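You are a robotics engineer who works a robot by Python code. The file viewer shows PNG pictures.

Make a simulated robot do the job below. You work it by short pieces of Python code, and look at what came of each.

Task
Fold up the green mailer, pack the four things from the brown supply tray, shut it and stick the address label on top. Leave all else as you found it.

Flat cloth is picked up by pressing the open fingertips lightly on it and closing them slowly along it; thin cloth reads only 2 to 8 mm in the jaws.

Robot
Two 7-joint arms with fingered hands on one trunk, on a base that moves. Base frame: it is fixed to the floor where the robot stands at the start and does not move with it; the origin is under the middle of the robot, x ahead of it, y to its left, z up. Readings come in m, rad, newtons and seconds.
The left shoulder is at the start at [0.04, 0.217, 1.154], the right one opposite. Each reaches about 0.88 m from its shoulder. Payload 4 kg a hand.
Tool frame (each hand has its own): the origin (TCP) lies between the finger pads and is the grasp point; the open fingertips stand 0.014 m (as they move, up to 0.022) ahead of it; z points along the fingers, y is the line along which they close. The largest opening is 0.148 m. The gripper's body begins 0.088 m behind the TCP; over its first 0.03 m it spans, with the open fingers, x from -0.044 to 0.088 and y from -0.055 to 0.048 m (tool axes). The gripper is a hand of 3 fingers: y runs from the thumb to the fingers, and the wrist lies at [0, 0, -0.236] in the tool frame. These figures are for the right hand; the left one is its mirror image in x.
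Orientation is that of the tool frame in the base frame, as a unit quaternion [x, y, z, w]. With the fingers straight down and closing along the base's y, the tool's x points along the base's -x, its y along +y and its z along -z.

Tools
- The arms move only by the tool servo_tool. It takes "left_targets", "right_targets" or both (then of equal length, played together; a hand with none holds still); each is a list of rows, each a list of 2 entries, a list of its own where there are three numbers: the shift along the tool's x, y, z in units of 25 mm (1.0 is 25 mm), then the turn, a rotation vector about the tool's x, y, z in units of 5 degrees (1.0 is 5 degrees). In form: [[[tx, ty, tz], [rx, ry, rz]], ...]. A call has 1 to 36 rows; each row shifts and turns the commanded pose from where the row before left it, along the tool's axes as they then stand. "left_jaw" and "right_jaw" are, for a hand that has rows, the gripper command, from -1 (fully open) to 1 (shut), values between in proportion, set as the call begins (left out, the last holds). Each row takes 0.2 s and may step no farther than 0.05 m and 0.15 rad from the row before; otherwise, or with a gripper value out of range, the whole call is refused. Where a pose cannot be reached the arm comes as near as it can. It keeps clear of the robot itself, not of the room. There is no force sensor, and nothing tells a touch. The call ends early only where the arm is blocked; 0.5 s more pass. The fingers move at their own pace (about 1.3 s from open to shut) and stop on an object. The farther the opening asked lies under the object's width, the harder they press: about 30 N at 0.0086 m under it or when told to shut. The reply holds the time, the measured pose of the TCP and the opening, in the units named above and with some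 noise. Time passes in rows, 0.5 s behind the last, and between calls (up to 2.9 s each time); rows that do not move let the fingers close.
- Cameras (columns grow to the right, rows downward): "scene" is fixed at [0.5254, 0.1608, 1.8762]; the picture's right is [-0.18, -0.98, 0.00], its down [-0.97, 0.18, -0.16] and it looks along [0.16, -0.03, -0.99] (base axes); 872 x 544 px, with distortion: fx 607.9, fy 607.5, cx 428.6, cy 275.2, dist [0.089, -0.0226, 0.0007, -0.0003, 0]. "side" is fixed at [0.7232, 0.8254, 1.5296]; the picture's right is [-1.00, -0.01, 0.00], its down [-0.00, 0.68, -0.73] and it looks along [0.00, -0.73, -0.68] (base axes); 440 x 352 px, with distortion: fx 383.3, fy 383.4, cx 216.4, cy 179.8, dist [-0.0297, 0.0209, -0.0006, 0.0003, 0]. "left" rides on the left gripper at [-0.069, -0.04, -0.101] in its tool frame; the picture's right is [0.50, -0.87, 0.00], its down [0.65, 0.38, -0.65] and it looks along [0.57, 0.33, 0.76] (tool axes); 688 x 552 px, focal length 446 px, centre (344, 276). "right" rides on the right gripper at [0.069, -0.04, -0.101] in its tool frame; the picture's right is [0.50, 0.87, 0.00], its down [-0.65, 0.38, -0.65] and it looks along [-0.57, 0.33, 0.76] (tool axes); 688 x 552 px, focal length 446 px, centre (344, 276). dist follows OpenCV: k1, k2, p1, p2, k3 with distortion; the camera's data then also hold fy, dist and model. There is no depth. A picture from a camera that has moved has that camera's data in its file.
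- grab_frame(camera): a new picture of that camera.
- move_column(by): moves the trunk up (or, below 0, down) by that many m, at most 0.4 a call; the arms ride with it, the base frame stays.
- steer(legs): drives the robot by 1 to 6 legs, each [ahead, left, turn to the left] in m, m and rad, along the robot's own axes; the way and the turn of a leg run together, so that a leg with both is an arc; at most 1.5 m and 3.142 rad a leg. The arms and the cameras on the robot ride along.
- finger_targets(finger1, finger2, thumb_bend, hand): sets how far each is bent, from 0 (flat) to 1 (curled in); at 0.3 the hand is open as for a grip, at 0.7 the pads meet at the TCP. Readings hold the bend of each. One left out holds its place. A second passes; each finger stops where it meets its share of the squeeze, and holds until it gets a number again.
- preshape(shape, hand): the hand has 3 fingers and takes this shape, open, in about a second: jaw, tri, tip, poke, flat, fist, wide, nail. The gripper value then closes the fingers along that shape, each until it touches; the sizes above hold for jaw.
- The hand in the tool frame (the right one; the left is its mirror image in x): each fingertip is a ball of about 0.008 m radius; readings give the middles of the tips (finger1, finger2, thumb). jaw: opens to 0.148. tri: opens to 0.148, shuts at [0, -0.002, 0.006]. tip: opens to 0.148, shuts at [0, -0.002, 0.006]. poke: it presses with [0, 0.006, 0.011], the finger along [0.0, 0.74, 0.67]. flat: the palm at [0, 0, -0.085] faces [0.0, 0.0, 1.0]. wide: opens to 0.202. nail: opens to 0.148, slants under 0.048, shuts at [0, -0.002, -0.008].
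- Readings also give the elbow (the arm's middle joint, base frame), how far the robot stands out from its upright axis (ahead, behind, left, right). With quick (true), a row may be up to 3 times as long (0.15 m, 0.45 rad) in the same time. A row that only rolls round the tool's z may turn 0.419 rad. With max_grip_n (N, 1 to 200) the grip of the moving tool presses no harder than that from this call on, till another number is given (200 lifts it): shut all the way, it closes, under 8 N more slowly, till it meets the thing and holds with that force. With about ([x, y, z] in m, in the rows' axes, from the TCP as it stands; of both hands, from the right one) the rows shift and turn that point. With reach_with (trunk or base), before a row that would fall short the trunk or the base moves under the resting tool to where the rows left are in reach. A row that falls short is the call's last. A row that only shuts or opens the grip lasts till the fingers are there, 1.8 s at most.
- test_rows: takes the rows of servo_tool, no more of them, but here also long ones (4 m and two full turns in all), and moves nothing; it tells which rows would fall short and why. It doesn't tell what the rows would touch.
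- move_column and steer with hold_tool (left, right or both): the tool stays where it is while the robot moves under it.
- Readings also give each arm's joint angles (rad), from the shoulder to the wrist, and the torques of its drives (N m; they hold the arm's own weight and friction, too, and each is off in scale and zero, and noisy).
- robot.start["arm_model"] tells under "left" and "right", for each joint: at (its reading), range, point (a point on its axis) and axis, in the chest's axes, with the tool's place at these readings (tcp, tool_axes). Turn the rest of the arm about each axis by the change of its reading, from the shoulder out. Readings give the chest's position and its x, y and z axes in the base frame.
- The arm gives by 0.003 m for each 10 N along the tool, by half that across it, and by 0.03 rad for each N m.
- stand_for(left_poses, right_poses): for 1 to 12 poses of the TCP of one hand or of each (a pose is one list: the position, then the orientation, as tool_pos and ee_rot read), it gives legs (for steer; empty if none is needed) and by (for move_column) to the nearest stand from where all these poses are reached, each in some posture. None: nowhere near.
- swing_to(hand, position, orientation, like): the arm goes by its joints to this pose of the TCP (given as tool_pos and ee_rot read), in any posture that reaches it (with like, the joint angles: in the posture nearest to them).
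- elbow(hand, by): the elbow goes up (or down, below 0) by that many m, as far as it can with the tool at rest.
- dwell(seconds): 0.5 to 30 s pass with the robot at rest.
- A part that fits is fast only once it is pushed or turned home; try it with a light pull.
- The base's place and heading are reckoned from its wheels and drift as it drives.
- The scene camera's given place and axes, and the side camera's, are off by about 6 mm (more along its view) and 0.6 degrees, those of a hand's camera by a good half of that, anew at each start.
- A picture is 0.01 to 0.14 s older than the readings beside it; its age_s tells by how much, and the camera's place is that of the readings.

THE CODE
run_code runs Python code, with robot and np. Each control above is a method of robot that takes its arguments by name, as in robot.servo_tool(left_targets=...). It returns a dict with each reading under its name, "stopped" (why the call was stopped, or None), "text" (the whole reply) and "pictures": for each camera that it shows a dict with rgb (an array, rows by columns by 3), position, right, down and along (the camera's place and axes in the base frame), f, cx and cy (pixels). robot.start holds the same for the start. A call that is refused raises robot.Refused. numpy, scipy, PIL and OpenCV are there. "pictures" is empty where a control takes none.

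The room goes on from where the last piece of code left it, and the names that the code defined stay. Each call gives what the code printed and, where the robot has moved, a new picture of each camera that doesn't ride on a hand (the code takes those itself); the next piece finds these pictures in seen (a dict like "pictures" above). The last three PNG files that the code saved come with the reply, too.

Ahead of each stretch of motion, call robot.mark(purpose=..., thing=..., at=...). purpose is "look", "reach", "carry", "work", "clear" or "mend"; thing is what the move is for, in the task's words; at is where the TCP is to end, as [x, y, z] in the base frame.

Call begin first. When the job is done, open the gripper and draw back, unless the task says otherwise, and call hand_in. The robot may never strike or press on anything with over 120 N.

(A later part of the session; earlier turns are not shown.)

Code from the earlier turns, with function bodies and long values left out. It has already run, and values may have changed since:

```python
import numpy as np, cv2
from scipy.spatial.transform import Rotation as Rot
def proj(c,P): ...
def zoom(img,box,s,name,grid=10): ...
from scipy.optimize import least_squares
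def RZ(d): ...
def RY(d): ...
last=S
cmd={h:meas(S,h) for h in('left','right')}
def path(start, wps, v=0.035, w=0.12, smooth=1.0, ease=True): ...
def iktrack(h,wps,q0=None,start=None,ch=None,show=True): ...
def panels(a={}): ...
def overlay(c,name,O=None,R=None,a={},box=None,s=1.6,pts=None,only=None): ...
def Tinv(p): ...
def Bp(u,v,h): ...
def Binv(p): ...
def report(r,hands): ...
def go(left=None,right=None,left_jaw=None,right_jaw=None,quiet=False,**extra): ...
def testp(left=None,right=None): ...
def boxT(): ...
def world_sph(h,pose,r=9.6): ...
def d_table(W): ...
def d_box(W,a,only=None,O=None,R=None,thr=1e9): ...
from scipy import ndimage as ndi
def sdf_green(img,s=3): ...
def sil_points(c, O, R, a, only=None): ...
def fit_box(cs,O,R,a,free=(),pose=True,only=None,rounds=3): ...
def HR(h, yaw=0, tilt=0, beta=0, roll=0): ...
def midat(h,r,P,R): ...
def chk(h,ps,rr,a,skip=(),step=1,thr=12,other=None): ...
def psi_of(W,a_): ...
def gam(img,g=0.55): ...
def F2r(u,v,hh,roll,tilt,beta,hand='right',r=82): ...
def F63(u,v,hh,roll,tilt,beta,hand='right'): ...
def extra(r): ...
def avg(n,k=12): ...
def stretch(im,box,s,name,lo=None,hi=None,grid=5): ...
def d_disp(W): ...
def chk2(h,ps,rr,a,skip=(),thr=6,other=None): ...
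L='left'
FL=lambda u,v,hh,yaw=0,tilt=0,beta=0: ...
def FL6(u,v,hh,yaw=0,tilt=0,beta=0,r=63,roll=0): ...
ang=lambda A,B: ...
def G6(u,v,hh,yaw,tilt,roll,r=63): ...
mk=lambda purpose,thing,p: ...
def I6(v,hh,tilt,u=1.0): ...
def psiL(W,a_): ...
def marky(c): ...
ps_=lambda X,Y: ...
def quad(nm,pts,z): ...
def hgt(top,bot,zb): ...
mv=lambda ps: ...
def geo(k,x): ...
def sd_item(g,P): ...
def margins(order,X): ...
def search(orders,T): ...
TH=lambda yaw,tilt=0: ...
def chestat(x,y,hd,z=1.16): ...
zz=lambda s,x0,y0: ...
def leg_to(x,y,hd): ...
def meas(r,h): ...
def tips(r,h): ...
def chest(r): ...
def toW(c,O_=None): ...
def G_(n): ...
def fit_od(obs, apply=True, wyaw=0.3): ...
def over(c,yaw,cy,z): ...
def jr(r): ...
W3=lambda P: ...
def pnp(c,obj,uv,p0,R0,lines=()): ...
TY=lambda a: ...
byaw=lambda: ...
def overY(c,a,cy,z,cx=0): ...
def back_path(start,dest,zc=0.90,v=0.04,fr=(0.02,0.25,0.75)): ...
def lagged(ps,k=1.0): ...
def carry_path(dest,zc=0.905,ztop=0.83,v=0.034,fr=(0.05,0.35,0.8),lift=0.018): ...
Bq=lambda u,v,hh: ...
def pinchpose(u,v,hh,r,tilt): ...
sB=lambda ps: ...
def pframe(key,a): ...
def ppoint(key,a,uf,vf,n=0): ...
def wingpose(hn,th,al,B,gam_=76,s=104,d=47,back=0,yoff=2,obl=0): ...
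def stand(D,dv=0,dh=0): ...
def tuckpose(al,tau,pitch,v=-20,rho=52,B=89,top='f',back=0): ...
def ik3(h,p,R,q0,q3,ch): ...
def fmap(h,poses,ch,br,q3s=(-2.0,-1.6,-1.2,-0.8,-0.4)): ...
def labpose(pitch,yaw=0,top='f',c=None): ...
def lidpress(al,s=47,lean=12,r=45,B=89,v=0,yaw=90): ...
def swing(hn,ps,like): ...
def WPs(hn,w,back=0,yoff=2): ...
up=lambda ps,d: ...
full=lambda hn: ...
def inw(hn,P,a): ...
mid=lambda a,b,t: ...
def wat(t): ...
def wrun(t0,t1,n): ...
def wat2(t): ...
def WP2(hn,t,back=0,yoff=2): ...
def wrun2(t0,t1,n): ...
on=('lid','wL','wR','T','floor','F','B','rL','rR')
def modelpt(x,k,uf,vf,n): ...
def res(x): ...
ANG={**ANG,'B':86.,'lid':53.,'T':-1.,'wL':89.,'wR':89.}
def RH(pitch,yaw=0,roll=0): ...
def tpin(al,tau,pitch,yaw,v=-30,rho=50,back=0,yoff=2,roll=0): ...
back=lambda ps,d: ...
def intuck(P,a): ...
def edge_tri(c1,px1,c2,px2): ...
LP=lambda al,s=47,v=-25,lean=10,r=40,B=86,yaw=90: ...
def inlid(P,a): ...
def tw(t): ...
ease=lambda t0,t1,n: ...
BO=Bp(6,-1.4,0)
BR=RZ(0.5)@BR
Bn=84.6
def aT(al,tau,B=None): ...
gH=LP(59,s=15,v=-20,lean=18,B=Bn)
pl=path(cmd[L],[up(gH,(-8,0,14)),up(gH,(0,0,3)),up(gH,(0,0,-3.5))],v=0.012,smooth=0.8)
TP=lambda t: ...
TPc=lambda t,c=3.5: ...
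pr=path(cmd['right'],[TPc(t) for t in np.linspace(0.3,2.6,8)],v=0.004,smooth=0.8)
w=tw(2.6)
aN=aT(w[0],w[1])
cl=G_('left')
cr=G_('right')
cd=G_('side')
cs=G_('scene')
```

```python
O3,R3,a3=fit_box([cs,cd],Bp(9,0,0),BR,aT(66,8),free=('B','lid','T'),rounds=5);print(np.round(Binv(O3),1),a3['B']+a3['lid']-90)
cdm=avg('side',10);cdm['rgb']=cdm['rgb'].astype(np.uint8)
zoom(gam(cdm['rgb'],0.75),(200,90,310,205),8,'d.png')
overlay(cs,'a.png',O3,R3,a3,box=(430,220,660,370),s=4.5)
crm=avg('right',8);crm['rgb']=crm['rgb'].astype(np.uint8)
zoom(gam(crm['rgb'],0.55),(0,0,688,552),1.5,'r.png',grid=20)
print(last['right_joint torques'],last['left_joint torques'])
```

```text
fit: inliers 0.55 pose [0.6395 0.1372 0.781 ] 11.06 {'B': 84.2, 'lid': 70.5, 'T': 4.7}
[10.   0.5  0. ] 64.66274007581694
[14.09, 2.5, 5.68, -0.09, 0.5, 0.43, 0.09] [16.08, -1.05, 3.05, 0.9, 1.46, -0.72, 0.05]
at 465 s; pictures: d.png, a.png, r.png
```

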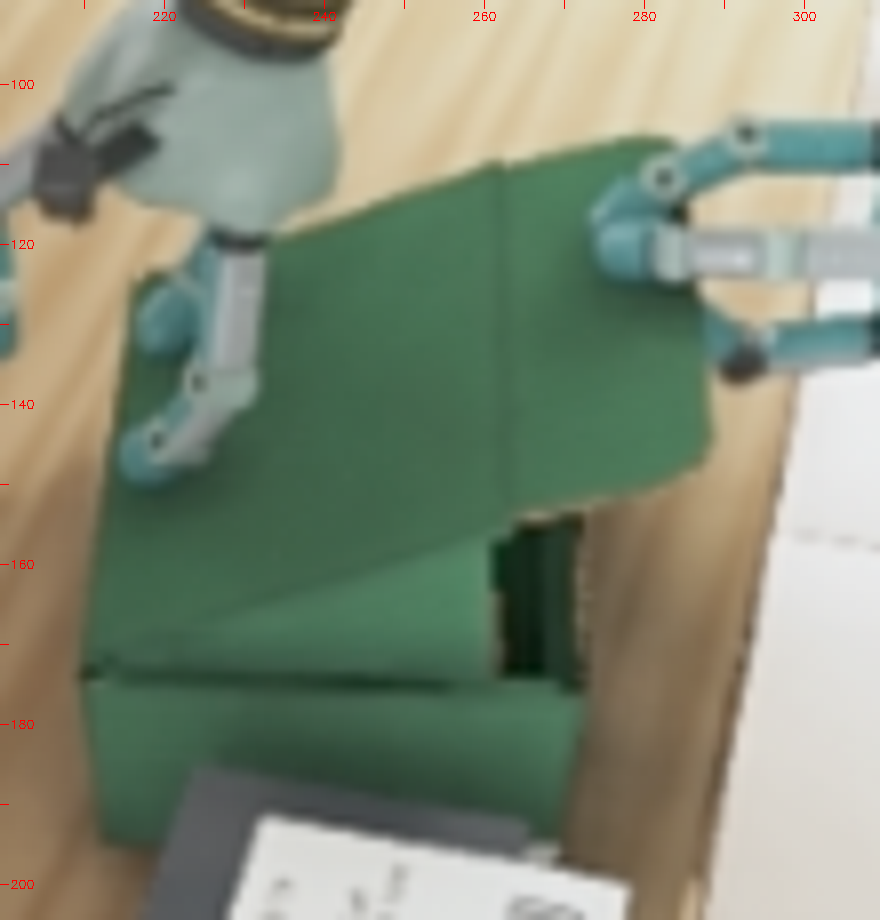

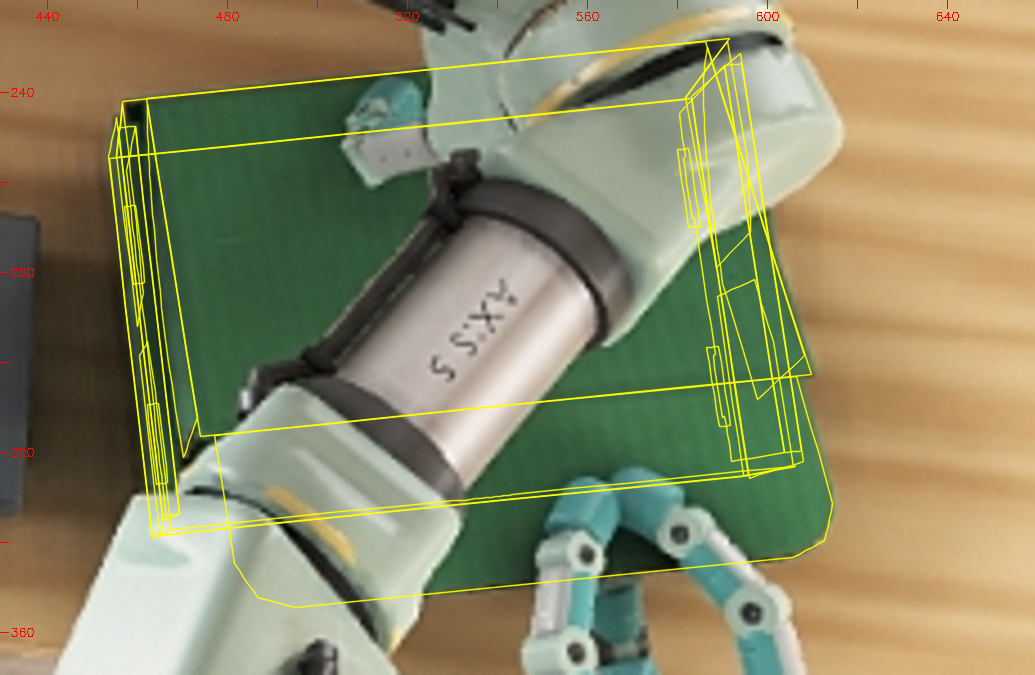

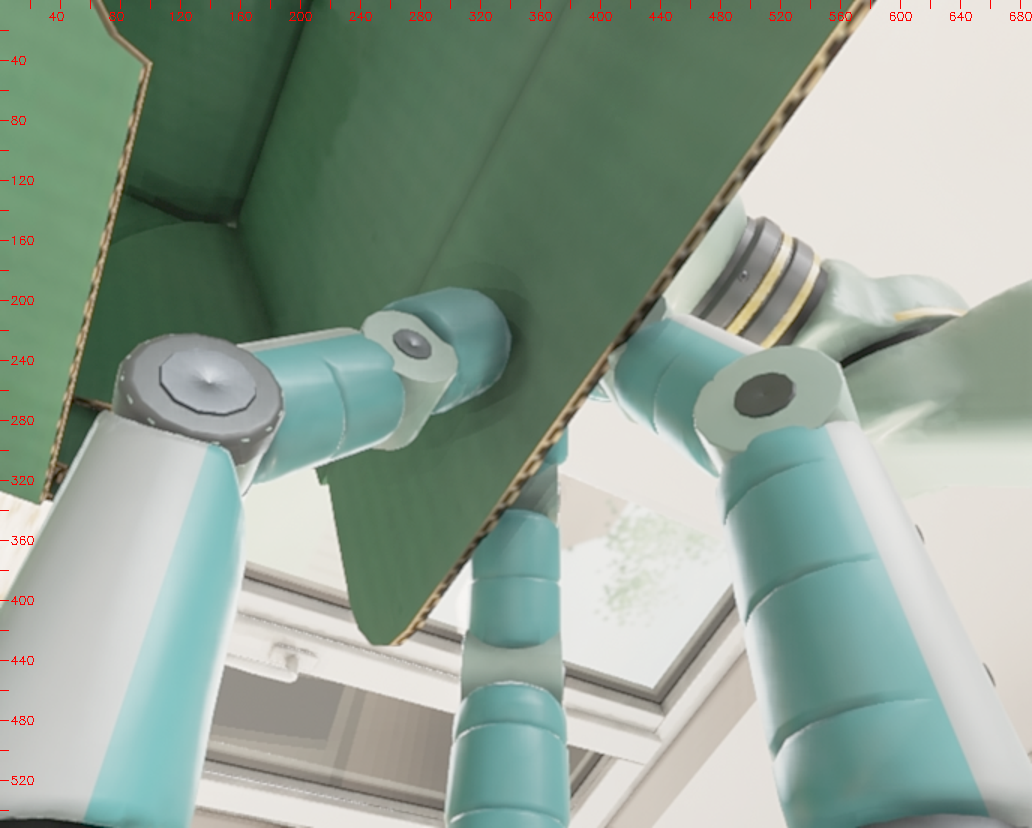

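```python
BO=Bp(10,0.5,0);BR=RZ(11.0-byaw())@BR;Bn=84.2;print(byaw())
aN=aT(65,7);print(intuck(tips(last,'right'),aN),inlid(tips(last,L),aN),[np.round(Binv(t),1).tolist() for t in tips(last,L)]);report(last,(L,'right'))
print(np.round(Binv(cmd['right'][0]),1),np.round(Binv(meas(last,'right')[0]),1),np.round(Binv(tpin(65,7,0.6,6.5,v=-27,rho=46,yoff=1)[0]),1))
print('corner to table edge',Tinv(Bp(-80,122,0))[0]-0.494)
DU=-24
def TQ(al,tau,pitch,yaw=6,du=DU,rho=46): return up(tpin(al,tau,pitch,yaw,v=-27,rho=rho,yoff=1),(du,0,0))
def BS(u,h,lean=18,v=-20,r=40): return midat(L,r,Bp(u,v,h),BR@RY(-lean)@BR.T@HR(L,90,0,0))
st=[(65,7,0.6,6.5,0),(60,12,-2,6,-14),(54,18,-5,6,-21),(47,24,-6,6,-24)]
pr=path(cmd['right'],[TQ(*s) for s in st[1:]],v=0.008)
print(len(pr),testp(None,pr+[TQ(47,45,-16),TQ(47,65,-16),TQ(48,85,-14)]))
iktrack('right',[TQ(*st[-1]),TQ(47,45,-16),TQ(47,65,-16),TQ(48,85,-14)])
for s in st:
    W=world_sph(L,up(cmd[L],(0,0,11)),40);print(s,d_box(W,aT(s[0],s[1]),O=Bp(s[4],0,0),R=BR,thr=15))
for u,h in((72,68),(70,68),(70,62)):
    W=world_sph(L,BS(u,h),40);print(u,h,d_box(W,aT(47,40),O=Bp(DU,0,0),R=BR,thr=15),testp([BS(u,h)]))
```

```text
11.0
[[ 46.3 -21.2  -8.2]
 [ 45.1 -31.2  -8.3]
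 [ 43.7 -28.1   5.1]] [[ 23.2  15.  -10.6]
 [ 23.9 -54.1 -10. ]
 [-18.5 -20.8 -51.1]] [[67.8, 15.0, 92.0], [66.9, -54.1, 91.8], [122.7, -20.8, 111.2]]
left T [0.7241 0.133  0.8844] lag mm(T) [-1.4  0.7  5.6] deg [ 0.2 -0.2 -0.1] w 0.0642 q [ 1.66 -0.12 -2.06  0.76  2.1  -1.29 -1.86]
right T [0.5473 0.0905 0.933 ] lag mm(T) [-5.6 -0.4  2.7] deg [ 0.1 -0.1 -0. ] w 0.0031 q [ 1.15  0.41 -1.97  2.23  0.2  -2.26  2.56]
[-93.9 -28.9 149.3] [-99.4 -28.2 152. ] [-101.7  -27.7  153.1]
corner to table edge 0.043740776895538125
8 every row is in reach
right [ 1.17  0.39 -1.95  2.23  0.16 -2.31  2.56] err 0.000 elbow [ 0.37 -0.33  1.01] wrist [ 0.32 -0.06  0.95]
right [ 1.12  0.37 -2.05  2.07 -0.06 -2.34  2.67] err 0.000 elbow [ 0.36 -0.32  0.99] wrist [ 0.32 -0.06  0.89]
right [ 1.1   0.36 -2.07  2.02 -0.08 -2.32  2.7 ] err 0.000 elbow [ 0.36 -0.32  0.98] wrist [ 0.33 -0.06  0.88]
right [ 1.09  0.35 -2.07  1.99 -0.07 -2.29  2.71] err 0.000 elbow [ 0.36 -0.32  0.98] wrist [ 0.33 -0.06  0.87]
(65, 7, 0.6, 6.5, 0) {'lid': (3.4, 'f2d')}
(60, 12, -2, 6, -14) {'B': (15.0, 'f1d'), 'lid': (7.9, 'f2d')}
(54, 18, -5, 6, -21) {'lid': (10.2, 'f2d')}
(47, 24, -6, 6, -24) {'lid': (10.5, 'f2d')}
72 68 {'B': (-3.9, 'f1d'), 'lid': (-4.2, 'f1d')} every row is in reach
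70 68 {'B': (-5.2, 'f1d'), 'lid': (-5.8, 'f1d')} every row is in reach
70 62 {'B': (-8.1, 'f1d'), 'lid': (-9.2, 'f2d')} every row is in reach
at 465 s; pictures: scene, side
```

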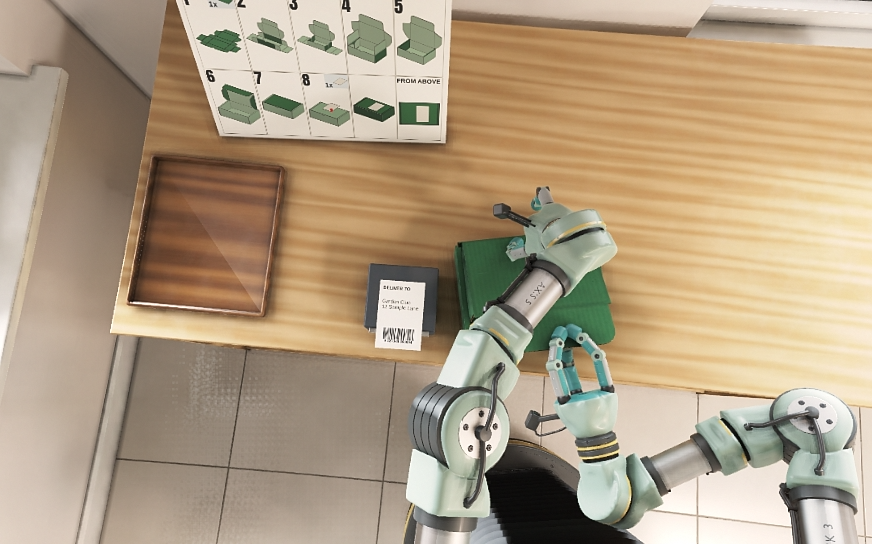

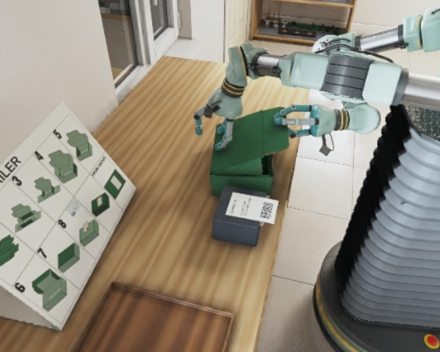

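```python
pr=path(cmd['right'],[TQ(*s) for s in st[1:]],v=0.007)
pl=path(cmd[L],[up(cmd[L],(2,0,13)),BS(82,88)],v=0.006,smooth=0.8);print(len(pl),len(pr))
pl=pl[:2]+[pl[1]]*(len(pr)-len(pl))+pl[2:] if len(pl)<len(pr) else pl
mk('mend','draw the slid mailer back by its tuck flap',pr[-1][0])
r=go(pl,pr,max_grip_n=25)
print(last['right_bend'],last['left_bend'])
cl=G_('left');cr=G_('right');cd=G_('side');cs=G_('scene')
O3,R3,a3=fit_box([cs,cd],Bp(DU,0,0),BR,aT(47,22),free=('B','lid','T'),rounds=5);print(np.round(Binv(O3),1),a3['B']+a3['lid']-90)
overlay(cl,'l.png',O3,R3,a3,s=1.3,only=on);overlay(cr,'r.png',O3,R3,a3,s=1.3,only=on)
overlay(cd,'d.png',O3,R3,a3,box=(190,60,330,240),s=4.5)
```

```text
6 9
TEXT ["left joints allow a turn about the tool's z of: [1.047, -5.061]", "right joints allow a turn about the tool's z of: [1.745, -6.283]"]
left T [0.7392 0.1335 0.882 ] lag mm(T) [-1.5 -2.9  1.1] deg [ 0.1  0.4 -0.3] w 0.0642 q [ 1.61 -0.17 -2.01  0.58  2.12 -1.34 -1.96]
right T [0.5497 0.0899 0.9744] lag mm(T) [ 2.2 -1.2  1. ] deg [-0.2  0.7  0.1] w 0.0041 q [ 1.15  0.41 -1.92  2.27  0.15 -2.32  2.51]
[0.7, 0.71, 0.68] [0.53, 0.53, 0.52]
fit: inliers 0.35 pose [0.6292 0.1347 0.781 ] 10.04 {'B': 84.8, 'lid': 52.1, 'T': 26.9}
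[-10.6  -0.4   0. ] 46.91069691753148
at 468 s; pictures: scene, side, l.png, r.png, d.png
```

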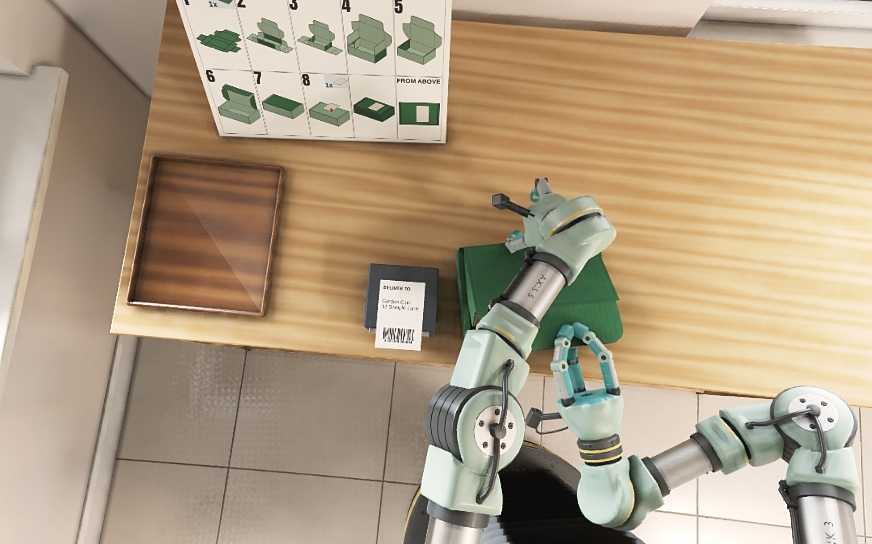

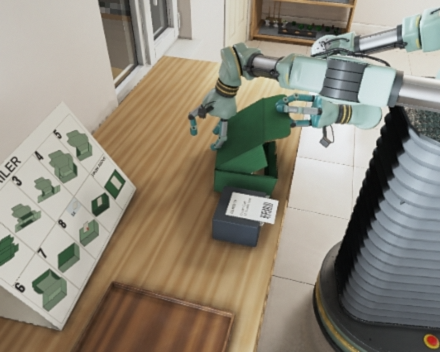

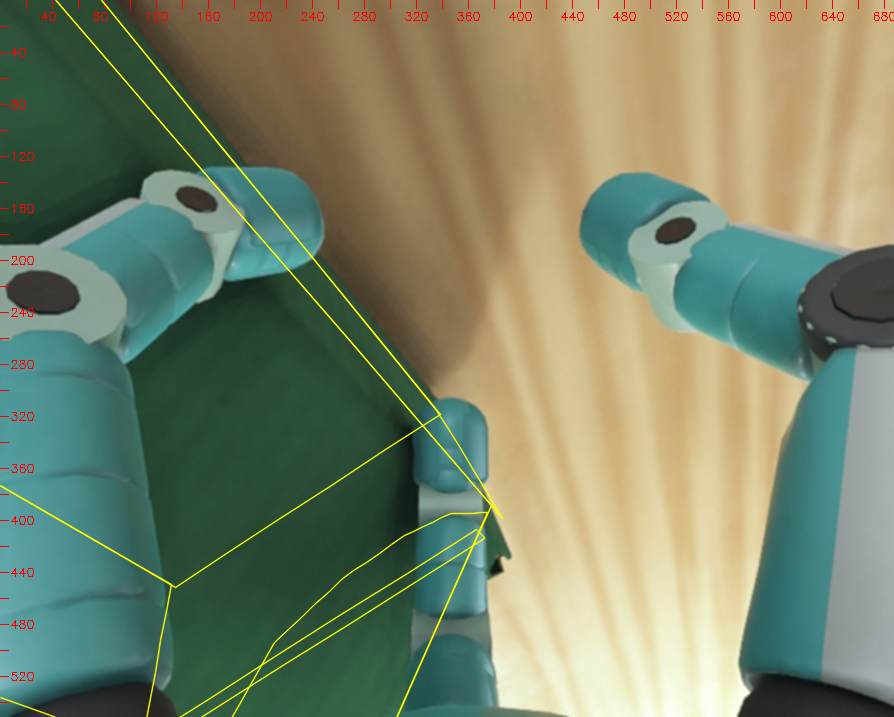

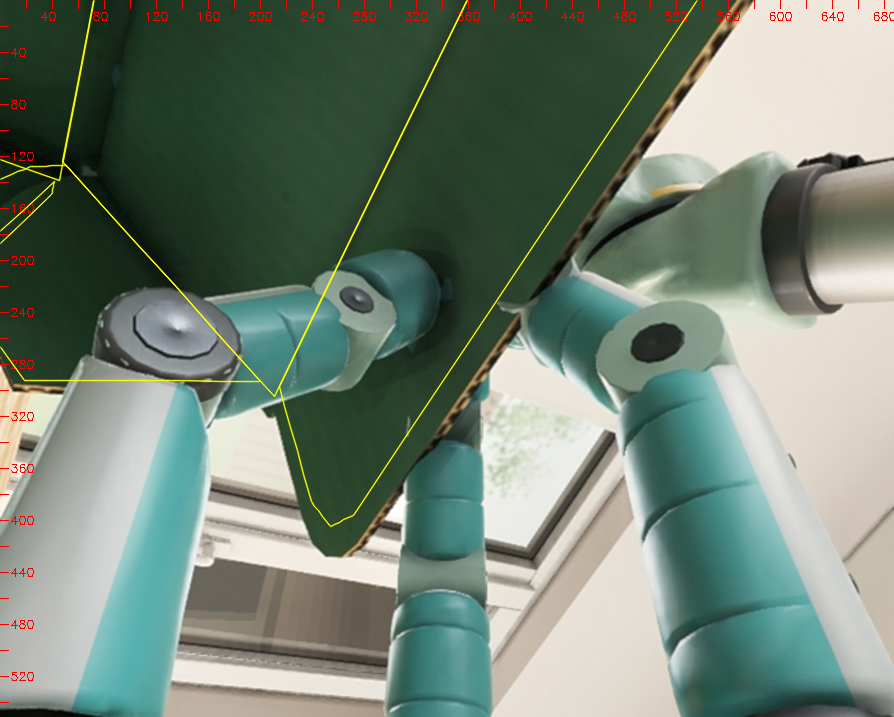

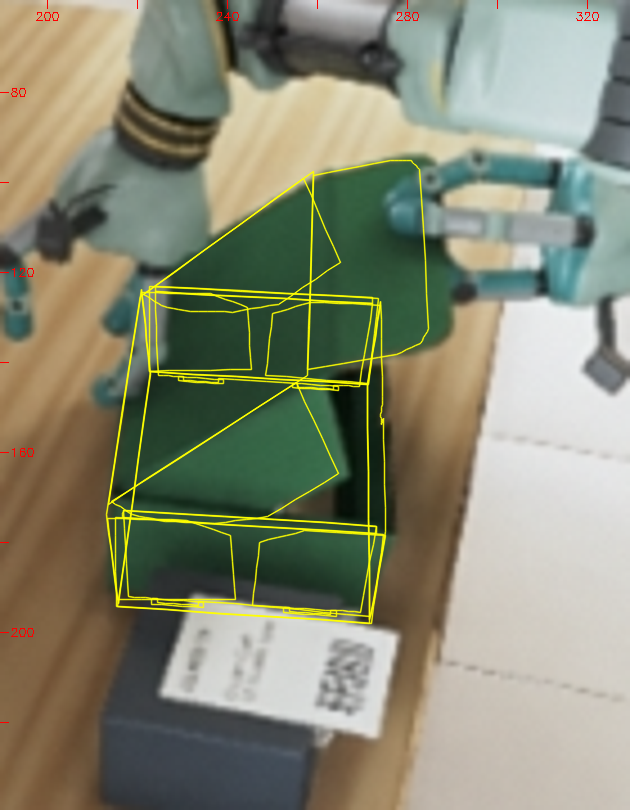

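```python
def tilted(x,O=None,R=None):
    O=BO if O is None else O;R=BR if R is None else R
    Q=RZ(x[2])@R;piv=O+R@np.r_[x[:2],0]/1000+Q@np.array([-0.079,0,-0.003]);Qt=Q@RY(-x[3]);return piv+Qt@np.array([0.079,0,0.003]),Qt
def fit7(cams,x0,a0,free=('B','lid','T'),rounds=4,fix=()):
    SD=[sdf_green(c['rgb']) for c in cams];x=np.r_[x0,[a0[k] for k in free]].astype(float);m=np.ones(len(x));m[list(fix)]=0
    un=lambda x:(*tilted(x),{**a0,**{k:x[4+i] for i,k in enumerate(free)}})
    for it in range(rounds):
        SPs=[sil_points(c,*un(x)) for c in cams];xs=x.copy()
        def f(d):
            o,q,aa=un(xs+d*m);pn=panels(aa);r=[d*0.02]
            for c,(sd,s),sp in zip(cams,SD,SPs):
                W=np.vstack([o+(np.c_[pp/1000,np.zeros(len(pp)),np.ones(len(pp))]@pn[k][0].T)[:,:3]@q.T for k,pp in sp.items()])
                uv=(proj(c,W)+.5)*s-.5;r.append(ndi.map_coordinates(sd,[uv[:,1],uv[:,0]],order=1,mode='nearest'))
            return np.concatenate(r)
        so=least_squares(f,np.zeros(len(x)),loss='cauchy',f_scale=[1.5,1,0.6][min(it,2)],jac=lambda d:np.array([(f(d+e*0.3)-f(d-e*0.3))/0.6 for e in np.eye(len(d))]).T)
        x=xs+so.x*m
    print('inl %.2f'%np.mean(abs(so.fun)<0.8),'du dv yaw tilt',np.round(x[:4],1),dict(zip(free,np.round(x[4:],1).tolist())))
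    return (*un(x),x)
O3,R3,a3,x3=fit7([cs,cd],[-17,0,0,6],{**aT(47,27),'lid':52})
overlay(cl,'l.png',O3,R3,a3,s=1.3,only=on);overlay(cr,'r.png',O3,R3,a3,s=1.3,only=on)
overlay(cd,'d.png',O3,R3,a3,box=(190,60,330,240),s=4.5)
print([np.round(Binv(t),1).tolist() for t in tips(last,L)],[np.round(Binv(t),1).tolist() for t in tips(last,'right')])
hp=lambda O,R,a,k,uf,vf=0:np.round(Binv(O+R@(panels(a)[k][0]@np.array([uf/1000,vf/1000,0,1]))[:3]),1)
print('hinge',hp(O3,R3,a3,'lid',150),'crease',hp(O3,R3,a3,'lid',301),'edge',hp(O3,R3,a3,'T',368))
```

```text
inl 0.48 du dv yaw tilt [-4.2 -0.2 -0.6  5.7] {'B': 85.4, 'lid': 50.8, 'T': 24.9}
[[81.5, 11.8, 90.0], [79.6, -57.7, 88.4], [137.8, -22.9, 108.4]] [[-93.2, -22.6, 200.0], [-92.5, -33.1, 198.6], [-92.3, -29.3, 185.4]]
hinge [70.3 -1.  88.5] crease [-48.4   0.2 181.8] edge [-113.6    0.9  197.2]
at 468 s; pictures: l.png, r.png, d.png
```

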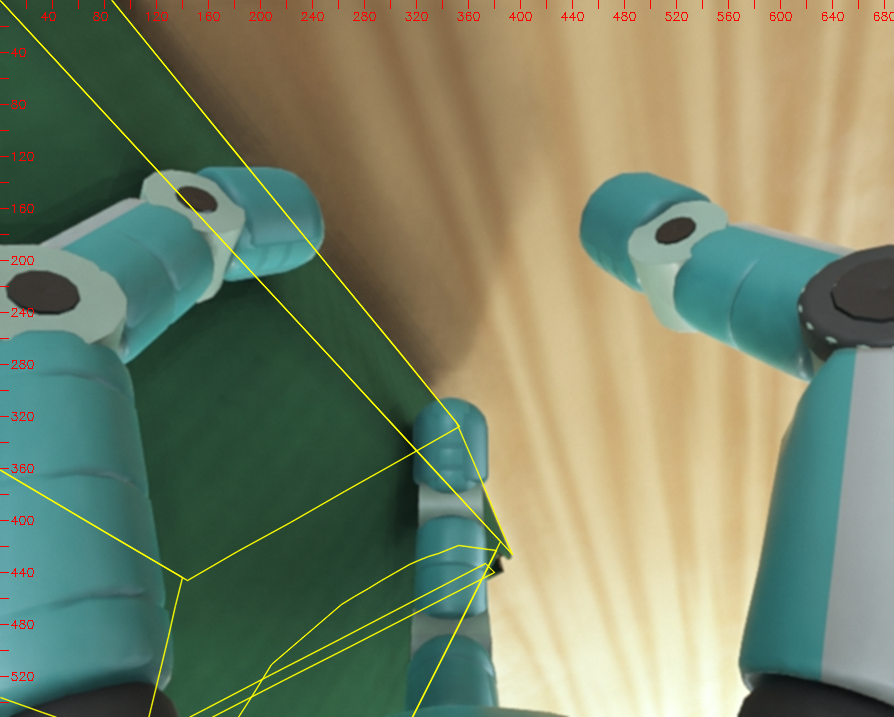

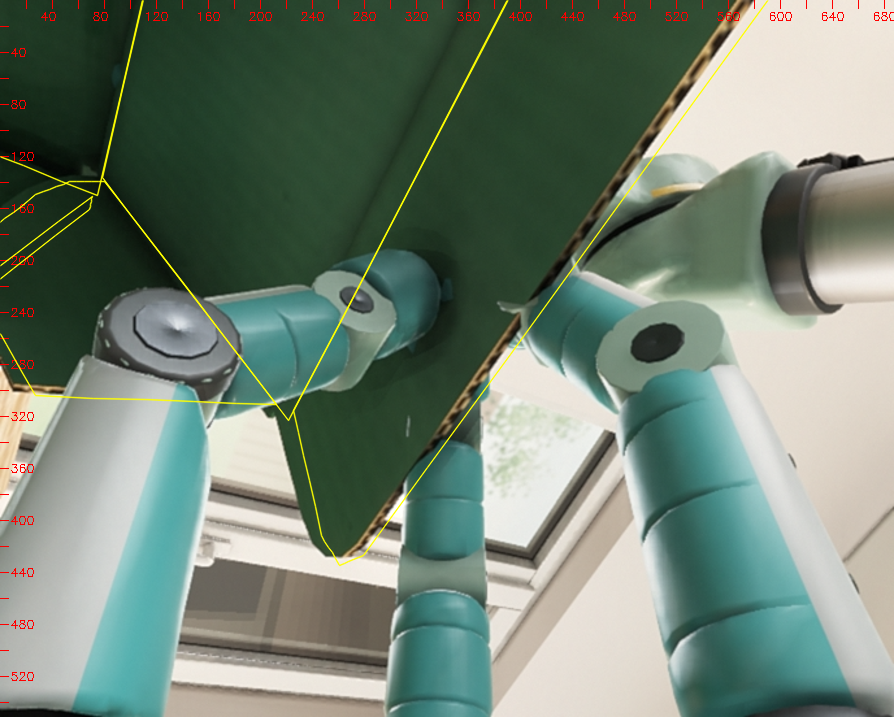

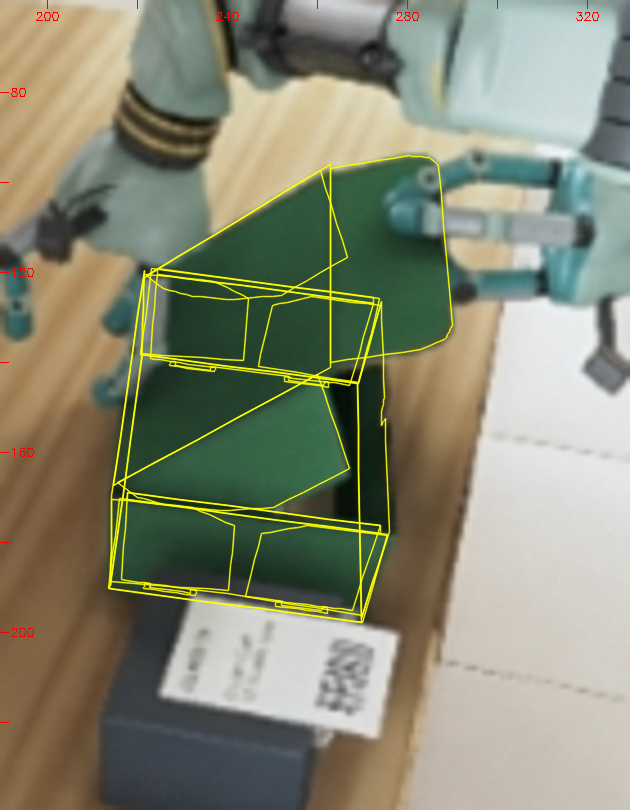

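```python
BR=RZ(-0.6)@BR;Bn=84.5;DU=-15
def TQ(al,tau,pitch,yaw=6,du=None,rho=46,c=0):
    return up(tpin(al,tau,pitch,yaw,v=-28,rho=rho,yoff=1),((DU if du is None else du)+c*0.9,0,-c*0.4))
print(np.round(Binv(cmd['right'][0]),1),np.round(Binv(TQ(47,34,-10,c=2)[0]),1))
gB=BS(80.5,67,v=-22)
pl=path(cmd[L],[BS(79,80,v=-22),gB],v=0.004,smooth=0.8);pr=path(cmd['right'],[TQ(47,34,-10,c=2)],v=0.0018,smooth=0.8);print(len(pl),len(pr),testp(pl,pr))
mk('work','brace the mailer from behind and fold its tuck flap',gB[0])
r=go(pl,pr)
print(last['right_bend'],last['left_bend'])
cl=G_('left');cr=G_('right');cd=G_('side');cs=G_('scene')
O3,R3,a3,x3=fit7([cs,cd],[DU,0,0,1],aT(47,32))
overlay(cl,'l.png',O3,R3,a3,s=1.3,only=on);overlay(cr,'r.png',O3,R3,a3,s=1.3,only=on)
overlay(cd,'d.png',O3,R3,a3,box=(190,60,330,240),s=4.5)
def st_():
    print([np.round(Binv(t),1).tolist() for t in tips(last,L)],[np.round(Binv(t),1).tolist() for t in tips(last,'right')])
    print('alpha',round(a3['B']+a3['lid']-90,1),'hinge',hp(O3,R3,a3,'lid',150),'crease',hp(O3,R3,a3,'lid',301),'edge',hp(O3,R3,a3,'T',368),'front top',hp(O3,R3,a3,'F',-150))
st_()
```

```text
[-98.8 -28.7 192.4] [-90.9 -28.6 183.5]
7 8 every row is in reach
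TEXT ["left joints allow a turn about the tool's z of: [1.047, -5.061]", "right joints allow a turn about the tool's z of: [1.571, -6.283]"]
left T [0.7376 0.1305 0.8642] lag mm(T) [-1.9 -2.6  4.3] deg [ 0.2  0.2 -0.2] w 0.0643 q [ 1.57 -0.18 -2.01  0.56  2.09 -1.32 -1.98]
right T [0.5538 0.0934 0.9651] lag mm(T) [-1.5  0.8  0.6] deg [-0.2  0.4  0.2] w 0.0042 q [ 1.12  0.4  -1.94  2.18  0.02 -2.27  2.52]
[0.7, 0.71, 0.68] [0.53, 0.53, 0.52]
inl 0.52 du dv yaw tilt [-17.   -0.3  -0.9  -0.3] {'B': 84.8, 'lid': 51.4, 'T': 33.7}
[[79.1, 10.8, 72.8], [79.3, -59.2, 71.0], [135.8, -24.5, 90.7]] [[-88.8, -21.0, 191.0], [-86.9, -30.9, 189.7], [-88.3, -27.1, 178.6]]
alpha 46.2 hinge [67.  -1.6 71.8] crease [-41.4   0.1 176.9] edge [-107.3    1.1  189.1] front top [-95.9   1.   73. ]
at 470 s; pictures: scene, side, l.png, r.png, d.png
```

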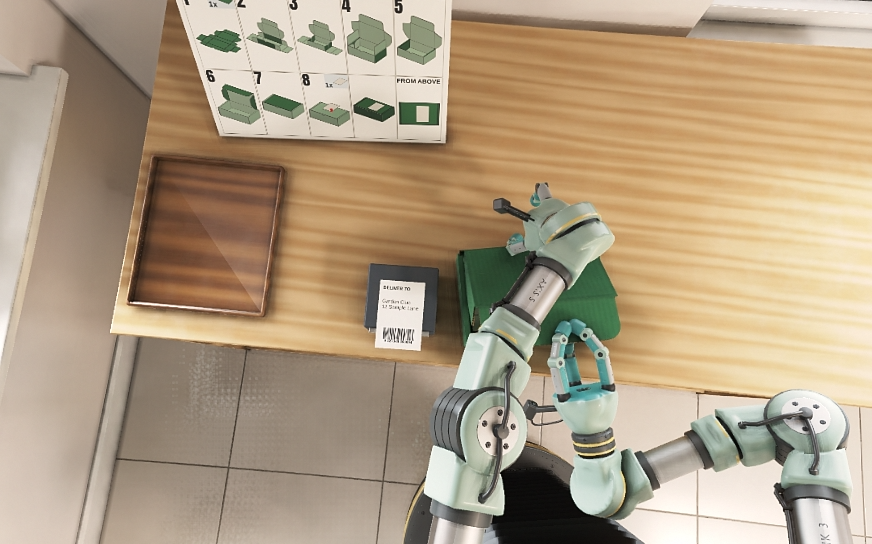

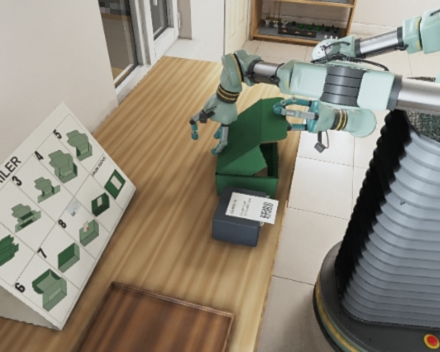

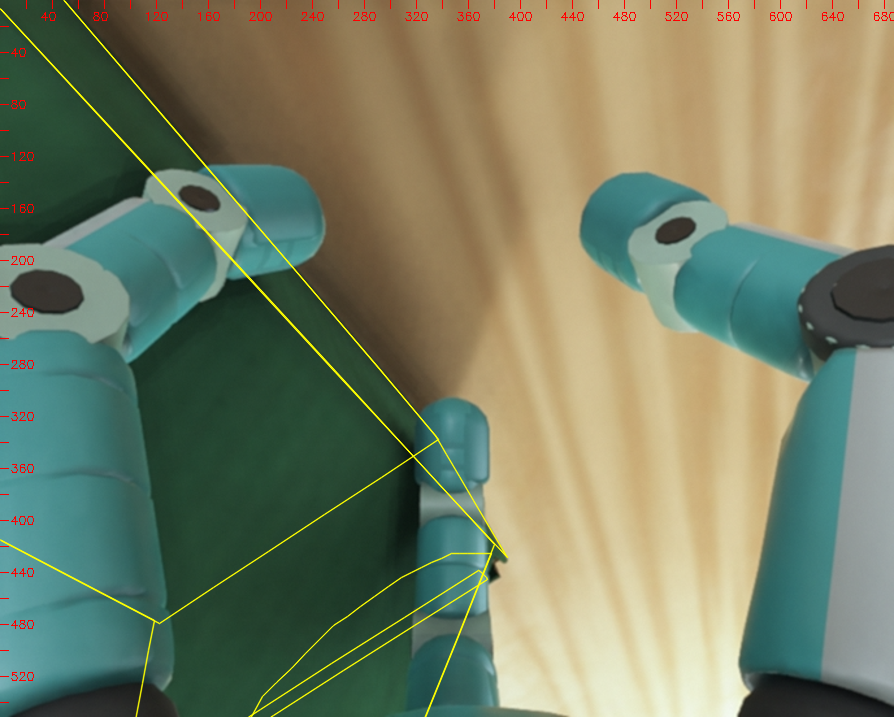

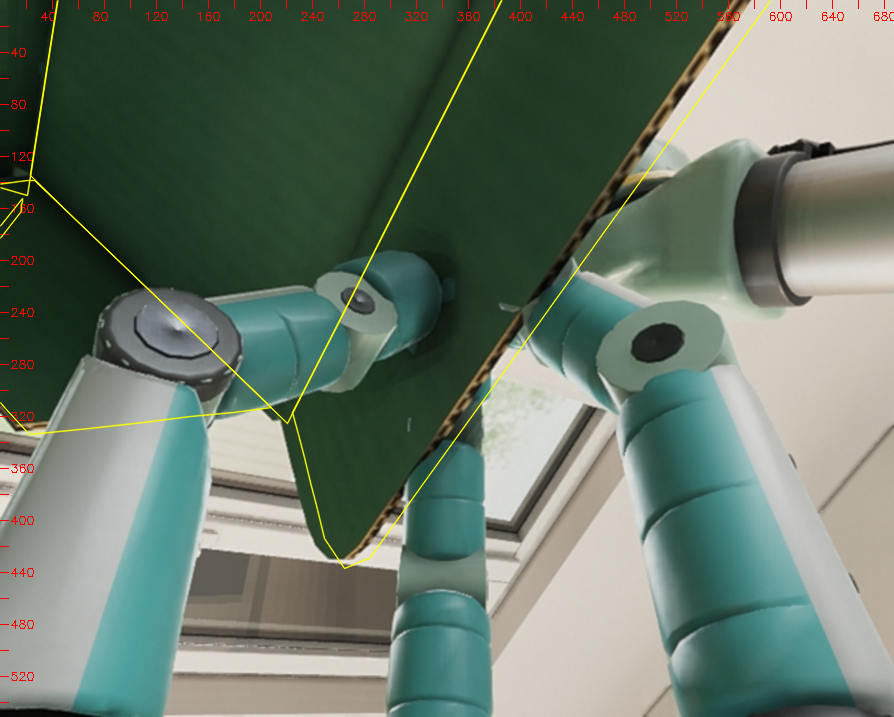

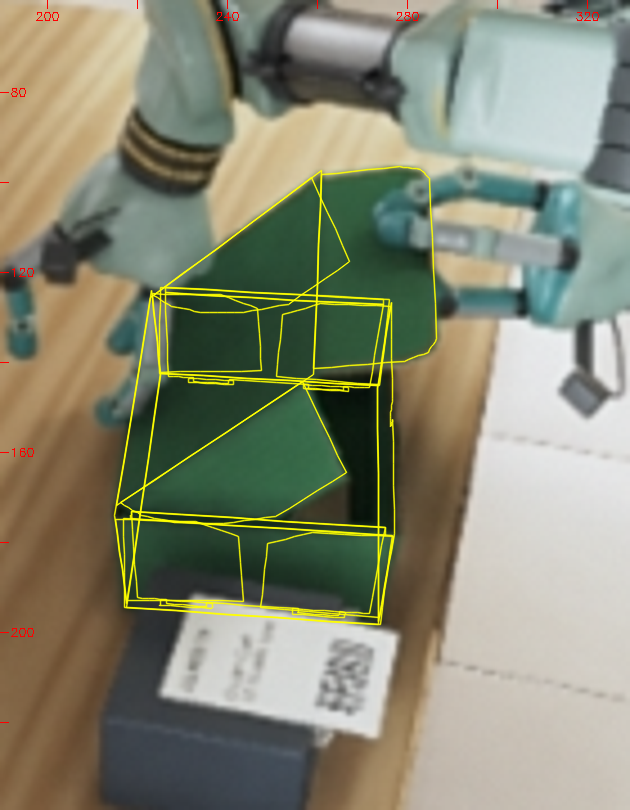

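```python
DU=-16.5
pr=path(cmd['right'],[TQ(46.5,45,-13,c=3),TQ(46.5,56,-16,c=3.5),TQ(46.5,67,-18,c=4)],v=0.004,smooth=0.8);print(len(pr),testp(None,pr))
chk('right',pr[-1:],9.6,aT(46.5,67),thr=15)
mk('work','fold in the tuck flap of the mailer lid',pr[-1][0])
r=go(None,pr);report(last,(L,))
print(last['right_bend'],last['left_bend'])
cl=G_('left');cr=G_('right');cd=G_('side');cs=G_('scene')
O3,R3,a3,x3=fit7([cs,cd],[DU+1,0,-0.9,0],aT(47,63))
overlay(cl,'l.png',O3,R3,a3,s=1.3,only=on);overlay(cr,'r.png',O3,R3,a3,s=1.3,only=on)
overlay(cd,'d.png',O3,R3,a3,box=(190,60,330,240),s=4.5)
st_()
```

```text
8 every row is in reach
0 [-87. -29. 157.] {'T': (-8.1, 'thd')}  
TEXT ["right joints allow a turn about the tool's z of: [1.222, -6.283]"]
right T [0.5549 0.0944 0.943 ] lag mm(T) [-4.1  1.1  4.9] deg [ 0.3 -0.3 -0.1] w 0.004 q [ 1.03  0.38 -1.98  1.99 -0.23 -2.22  2.59]
left T [0.7381 0.1315 0.8634] lag mm(T) [-1.5 -1.7  3.5] deg [ 0.1  0.  -0.1] w 0.0638 q [ 1.57 -0.18 -2.01  0.55  2.09 -1.32 -1.98]
[0.7, 0.71, 0.68] [0.53, 0.53, 0.52]
inl 0.53 du dv yaw tilt [-15.6  -0.3  -0.8   0. ] {'B': 85.0, 'lid': 51.8, 'T': 61.3}
[[79.6, 11.6, 71.9], [78.4, -58.7, 70.3], [136.5, -23.5, 90.0]] [[-88.6, -20.4, 169.4], [-87.7, -31.3, 169.2], [-86.3, -26.2, 157.2]]
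alpha 46.8 hinge [67.7 -1.5 72.8] crease [-42.4   0.1 176.1] edge [-106.1    1.   155.2] front top [-95.    0.8  73. ]
at 473 s; pictures: scene, side, l.png, r.png, d.png
```

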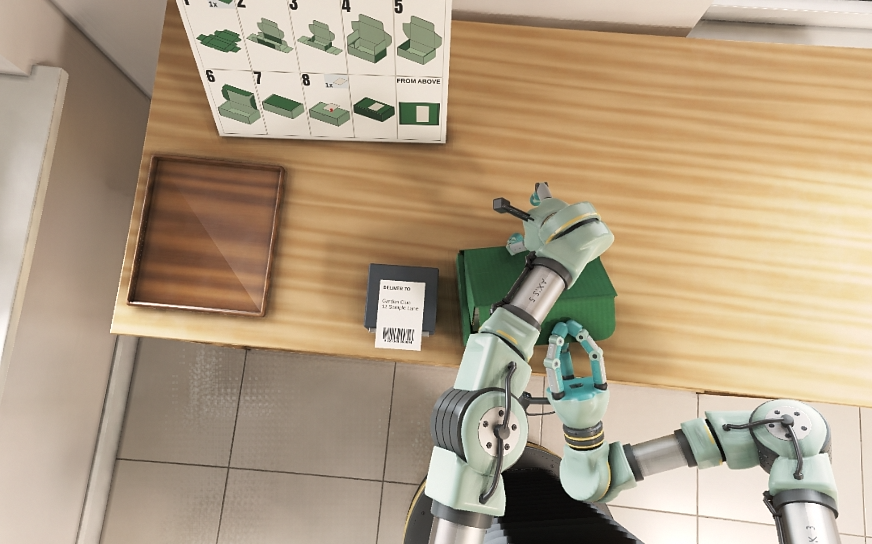

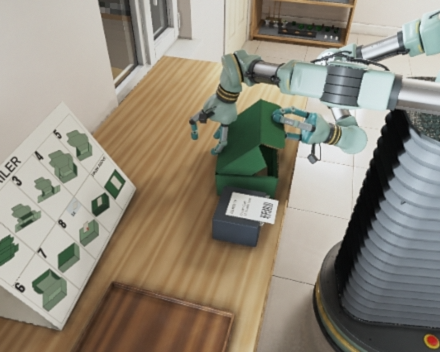

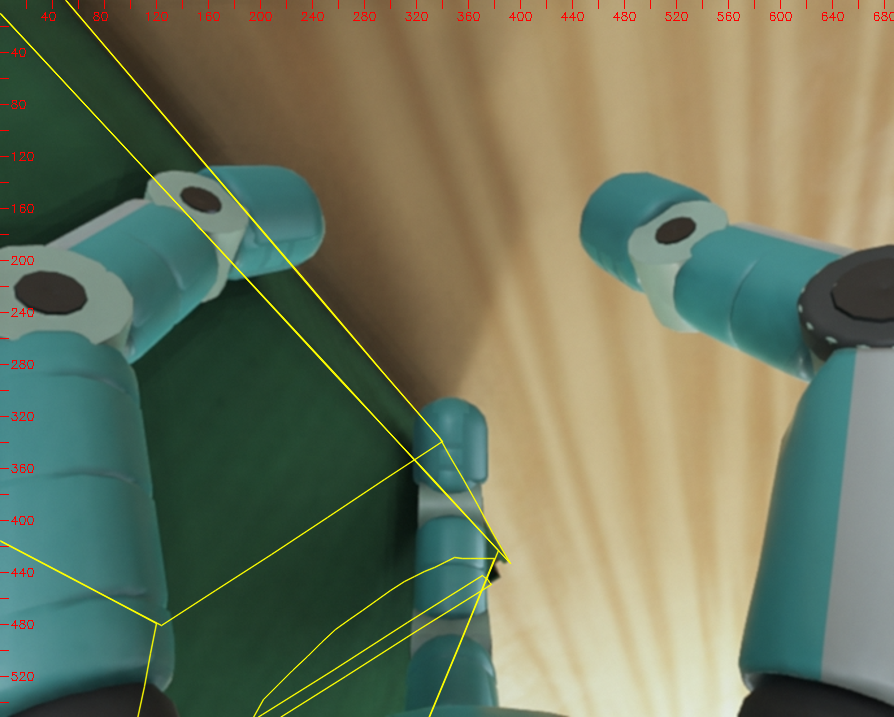

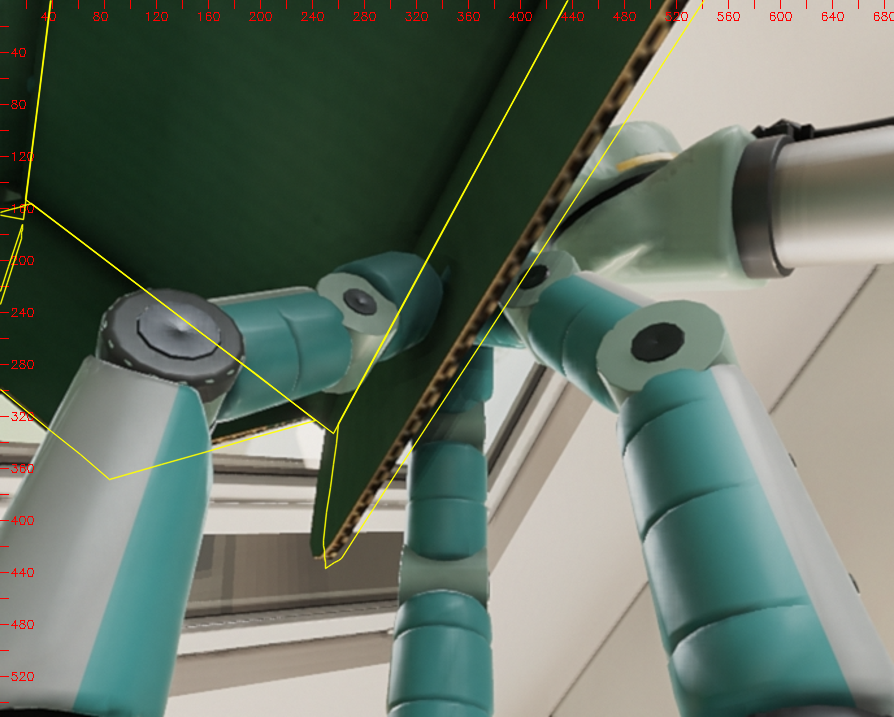

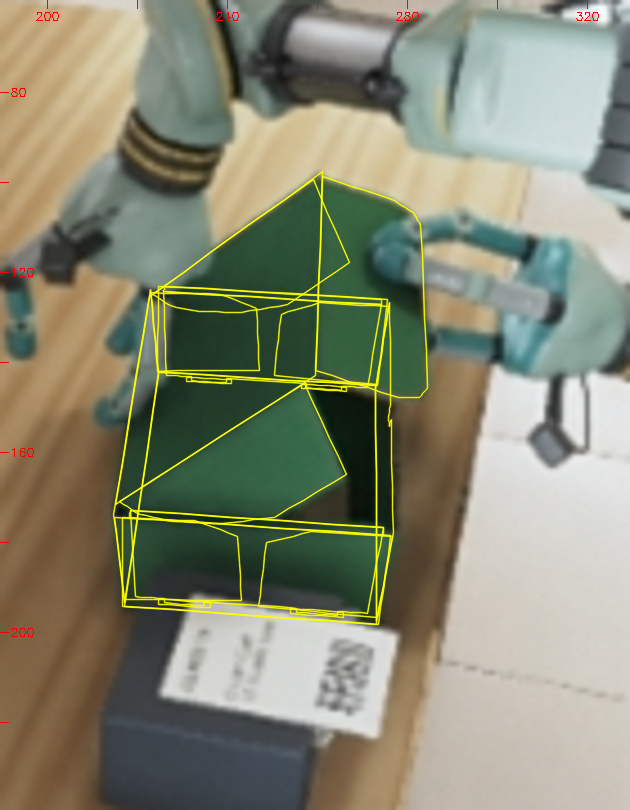

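```python
BO=Bp(-15.6,-0.3,0);BR=RZ(-0.8)@BR;Bn=85.;DU=0
print(np.round(Binv(cmd['right'][0]),1),np.round(np.degrees(Rot.from_matrix(RH(-18,6).T@cmd['right'][1]).as_rotvec()),1))
def TQ(al,tau,pitch,yaw=6.8,rho=46,c=0,v=-28.6):
    return up(tpin(al,tau,pitch,yaw,v=v,rho=rho,yoff=1),(c*0.85,0,-c*0.55))
print(np.round(Binv(TQ(46.5,67,-18,c=4)[0]),1))
def TF(al,tau,pitch,yaw=3,rho=44,c=0,v=-28,n=-9.5,rf=7):
    # the middle between the two closed fingertips bears on the tuck's outer face
    P=ppoint('T',aT(al,tau),301+rho,v,n+c);R=RH(pitch,yaw);return (P-R@np.array([0,rf/2,6])/1000,R)
for pit in(-16,-10):
  e=TQ(46.5,92,pit,c=4)
  for rt in(9.6,28,36): print(pit,rt,d_box(world_sph('right',e,(7,7,rt)),aT(47,88),thr=22),d_table(world_sph('right',e,(7,7,rt))))
for rt in(30,36,45):
  print('thumb r',rt)
  for s in((47,90,-14),(47,92,0),(47,95,15),(48,98,30),(54,103,33),(60,106,33),(66,106,33),(70,104,33)):
    W=world_sph('right',TF(*s),(7,7,rt));Wt=tuple(x[np.char.startswith(W[2],'th')] for x in W)
    print('  ',s,'all',d_box(W,aT(*s[:2]),thr=12),'thumb',d_box(Wt,aT(*s[:2]),thr=14),d_table(W))
```

```text
[-71.2 -29.3 157.1] [0.  0.8 0.2]
[-71.5 -29.3 156.6]
-16 9.6 {'F': (7.4, 'thm'), 'T': (-10.0, 'f1d')} (62.5, 'cam')
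-16 28 {'F': (-3.4, 'thm'), 'T': (-10.0, 'f1d')} (62.5, 'cam')
-16 36 {'F': (-6.3, 'thm'), 'T': (-10.0, 'f1d')} (62.5, 'cam')
-10 9.6 {'F': (12.6, 'thm'), 'T': (-10.0, 'f1d')} (74.9, 'cam')
-10 28 {'F': (3.4, 'thm'), 'T': (-10.0, 'f1d')} (73.4, 'thm')
-10 36 {'F': (-1.4, 'thm'), 'T': (-10.0, 'f1d')} (68.4, 'thm')
thumb r 30
   (47, 90, -14) all {'F': (6.7, 'thm'), 'T': (-1.0, 'f2d')} thumb {'F': (6.7, 'thm'), 'T': (7.5, 'thd')} (73.1, 'cam')
   (47, 92, 0) all {'T': (-1.3, 'f2d')} thumb {'T': (1.5, 'thd')} (82.7, 'thm')
   (47, 95, 15) all {'T': (-2.1, 'thd')} thumb {'T': (-2.1, 'thd')} (95.1, 'thm')
   (48, 98, 30) all {'T': (-1.8, 'f2d')} thumb {'T': (1.9, 'thd')} (103.9, 'thd')
   (54, 103, 33) all {'T': (-2.2, 'f2d')} thumb {'F': (14.0, 'thd'), 'T': (7.3, 'thd')} (88.1, 'thd')
   (60, 106, 33) all {'F': (-1.4, 'thd'), 'T': (-2.5, 'f2d')} thumb {'F': (-1.4, 'thd'), 'T': (11.0, 'thd')} (71.2, 'thd')
   (66, 106, 33) all {'F': (-1.9, 'thd'), 'T': (-2.6, 'f2d')} thumb {'F': (-1.9, 'thd'), 'T': (13.6, 'thd')} (55.3, 'thd')
   (70, 104, 33) all {'F': (0.9, 'thd'), 'T': (-2.7, 'f2d')} thumb {'F': (0.9, 'thd')} (45.0, 'thd')
thumb r 36
   (47, 90, -14) all {'F': (3.4, 'thm'), 'T': (-1.0, 'f2d')} thumb {'F': (3.4, 'thm'), 'T': (12.5, 'thd')} (70.6, 'thm')
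   (47, 92, 0) all {'T': (-1.3, 'f2d')} thumb {'F': (13.9, 'thm'), 'T': (6.5, 'thd')} (79.1, 'thm')
   (47, 95, 15) all {'T': (-1.5, 'f2d')} thumb {'T': (3.9, 'thd')} (91.8, 'thm')
   (48, 98, 30) all {'T': (-1.8, 'f2d')} thumb {'T': (7.2, 'thd')} (99.4, 'thd')
   (54, 103, 33) all {'F': (9.7, 'thd'), 'T': (-2.2, 'f2d')} thumb {'F': (9.7, 'thd'), 'T': (11.9, 'thd')} (83.4, 'thd')
   (60, 106, 33) all {'F': (-1.5, 'thd'), 'T': (-2.5, 'f2d')} thumb {'F': (-1.5, 'thd')} (66.6, 'thd')
   (66, 106, 33) all {'F': (1.5, 'thd'), 'T': (-2.6, 'f2d')} thumb {'F': (1.5, 'thd')} (50.7, 'thd')
   (70, 104, 33) all {'F': (1.6, 'f1d'), 'T': (-2.7, 'f2d')} thumb {'F': (4.3, 'thd')} (40.4, 'thd')
thumb r 45
   (47, 90, -14) all {'F': (-1.5, 'thm'), 'T': (-1.0, 'f2d')} thumb {'F': (-1.5, 'thm')} (66.4, 'thm')
   (47, 92, 0) all {'F': (7.2, 'thd'), 'T': (-1.3, 'f2d')} thumb {'F': (7.2, 'thd')} (75.2, 'thm')
   (47, 95, 15) all {'T': (-1.5, 'f2d')} thumb {'T': (12.9, 'thd')} (86.8, 'thd')
   (48, 98, 30) all {'T': (-1.8, 'f2d')} thumb {} (92.5, 'thd')
   (54, 103, 33) all {'F': (5.5, 'thd'), 'T': (-2.2, 'f2d')} thumb {'F': (5.5, 'thd')} (75.9, 'thd')
   (60, 106, 33) all {'F': (3.3, 'thd'), 'T': (-2.5, 'f2d')} thumb {'F': (3.3, 'thd')} (59.0, 'thd')
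   (66, 106, 33) all {'F': (6.7, 'thd'), 'T': (-2.6, 'f2d')} thumb {'F': (6.7, 'thd')} (43.1, 'thd')
   (70, 104, 33) all {'F': (1.6, 'f1d'), 'T': (-2.7, 'f2d')} thumb {'F': (9.5, 'thd')} (32.8, 'thd')
at 473 s; pictures: none, as the robot has not moved
```

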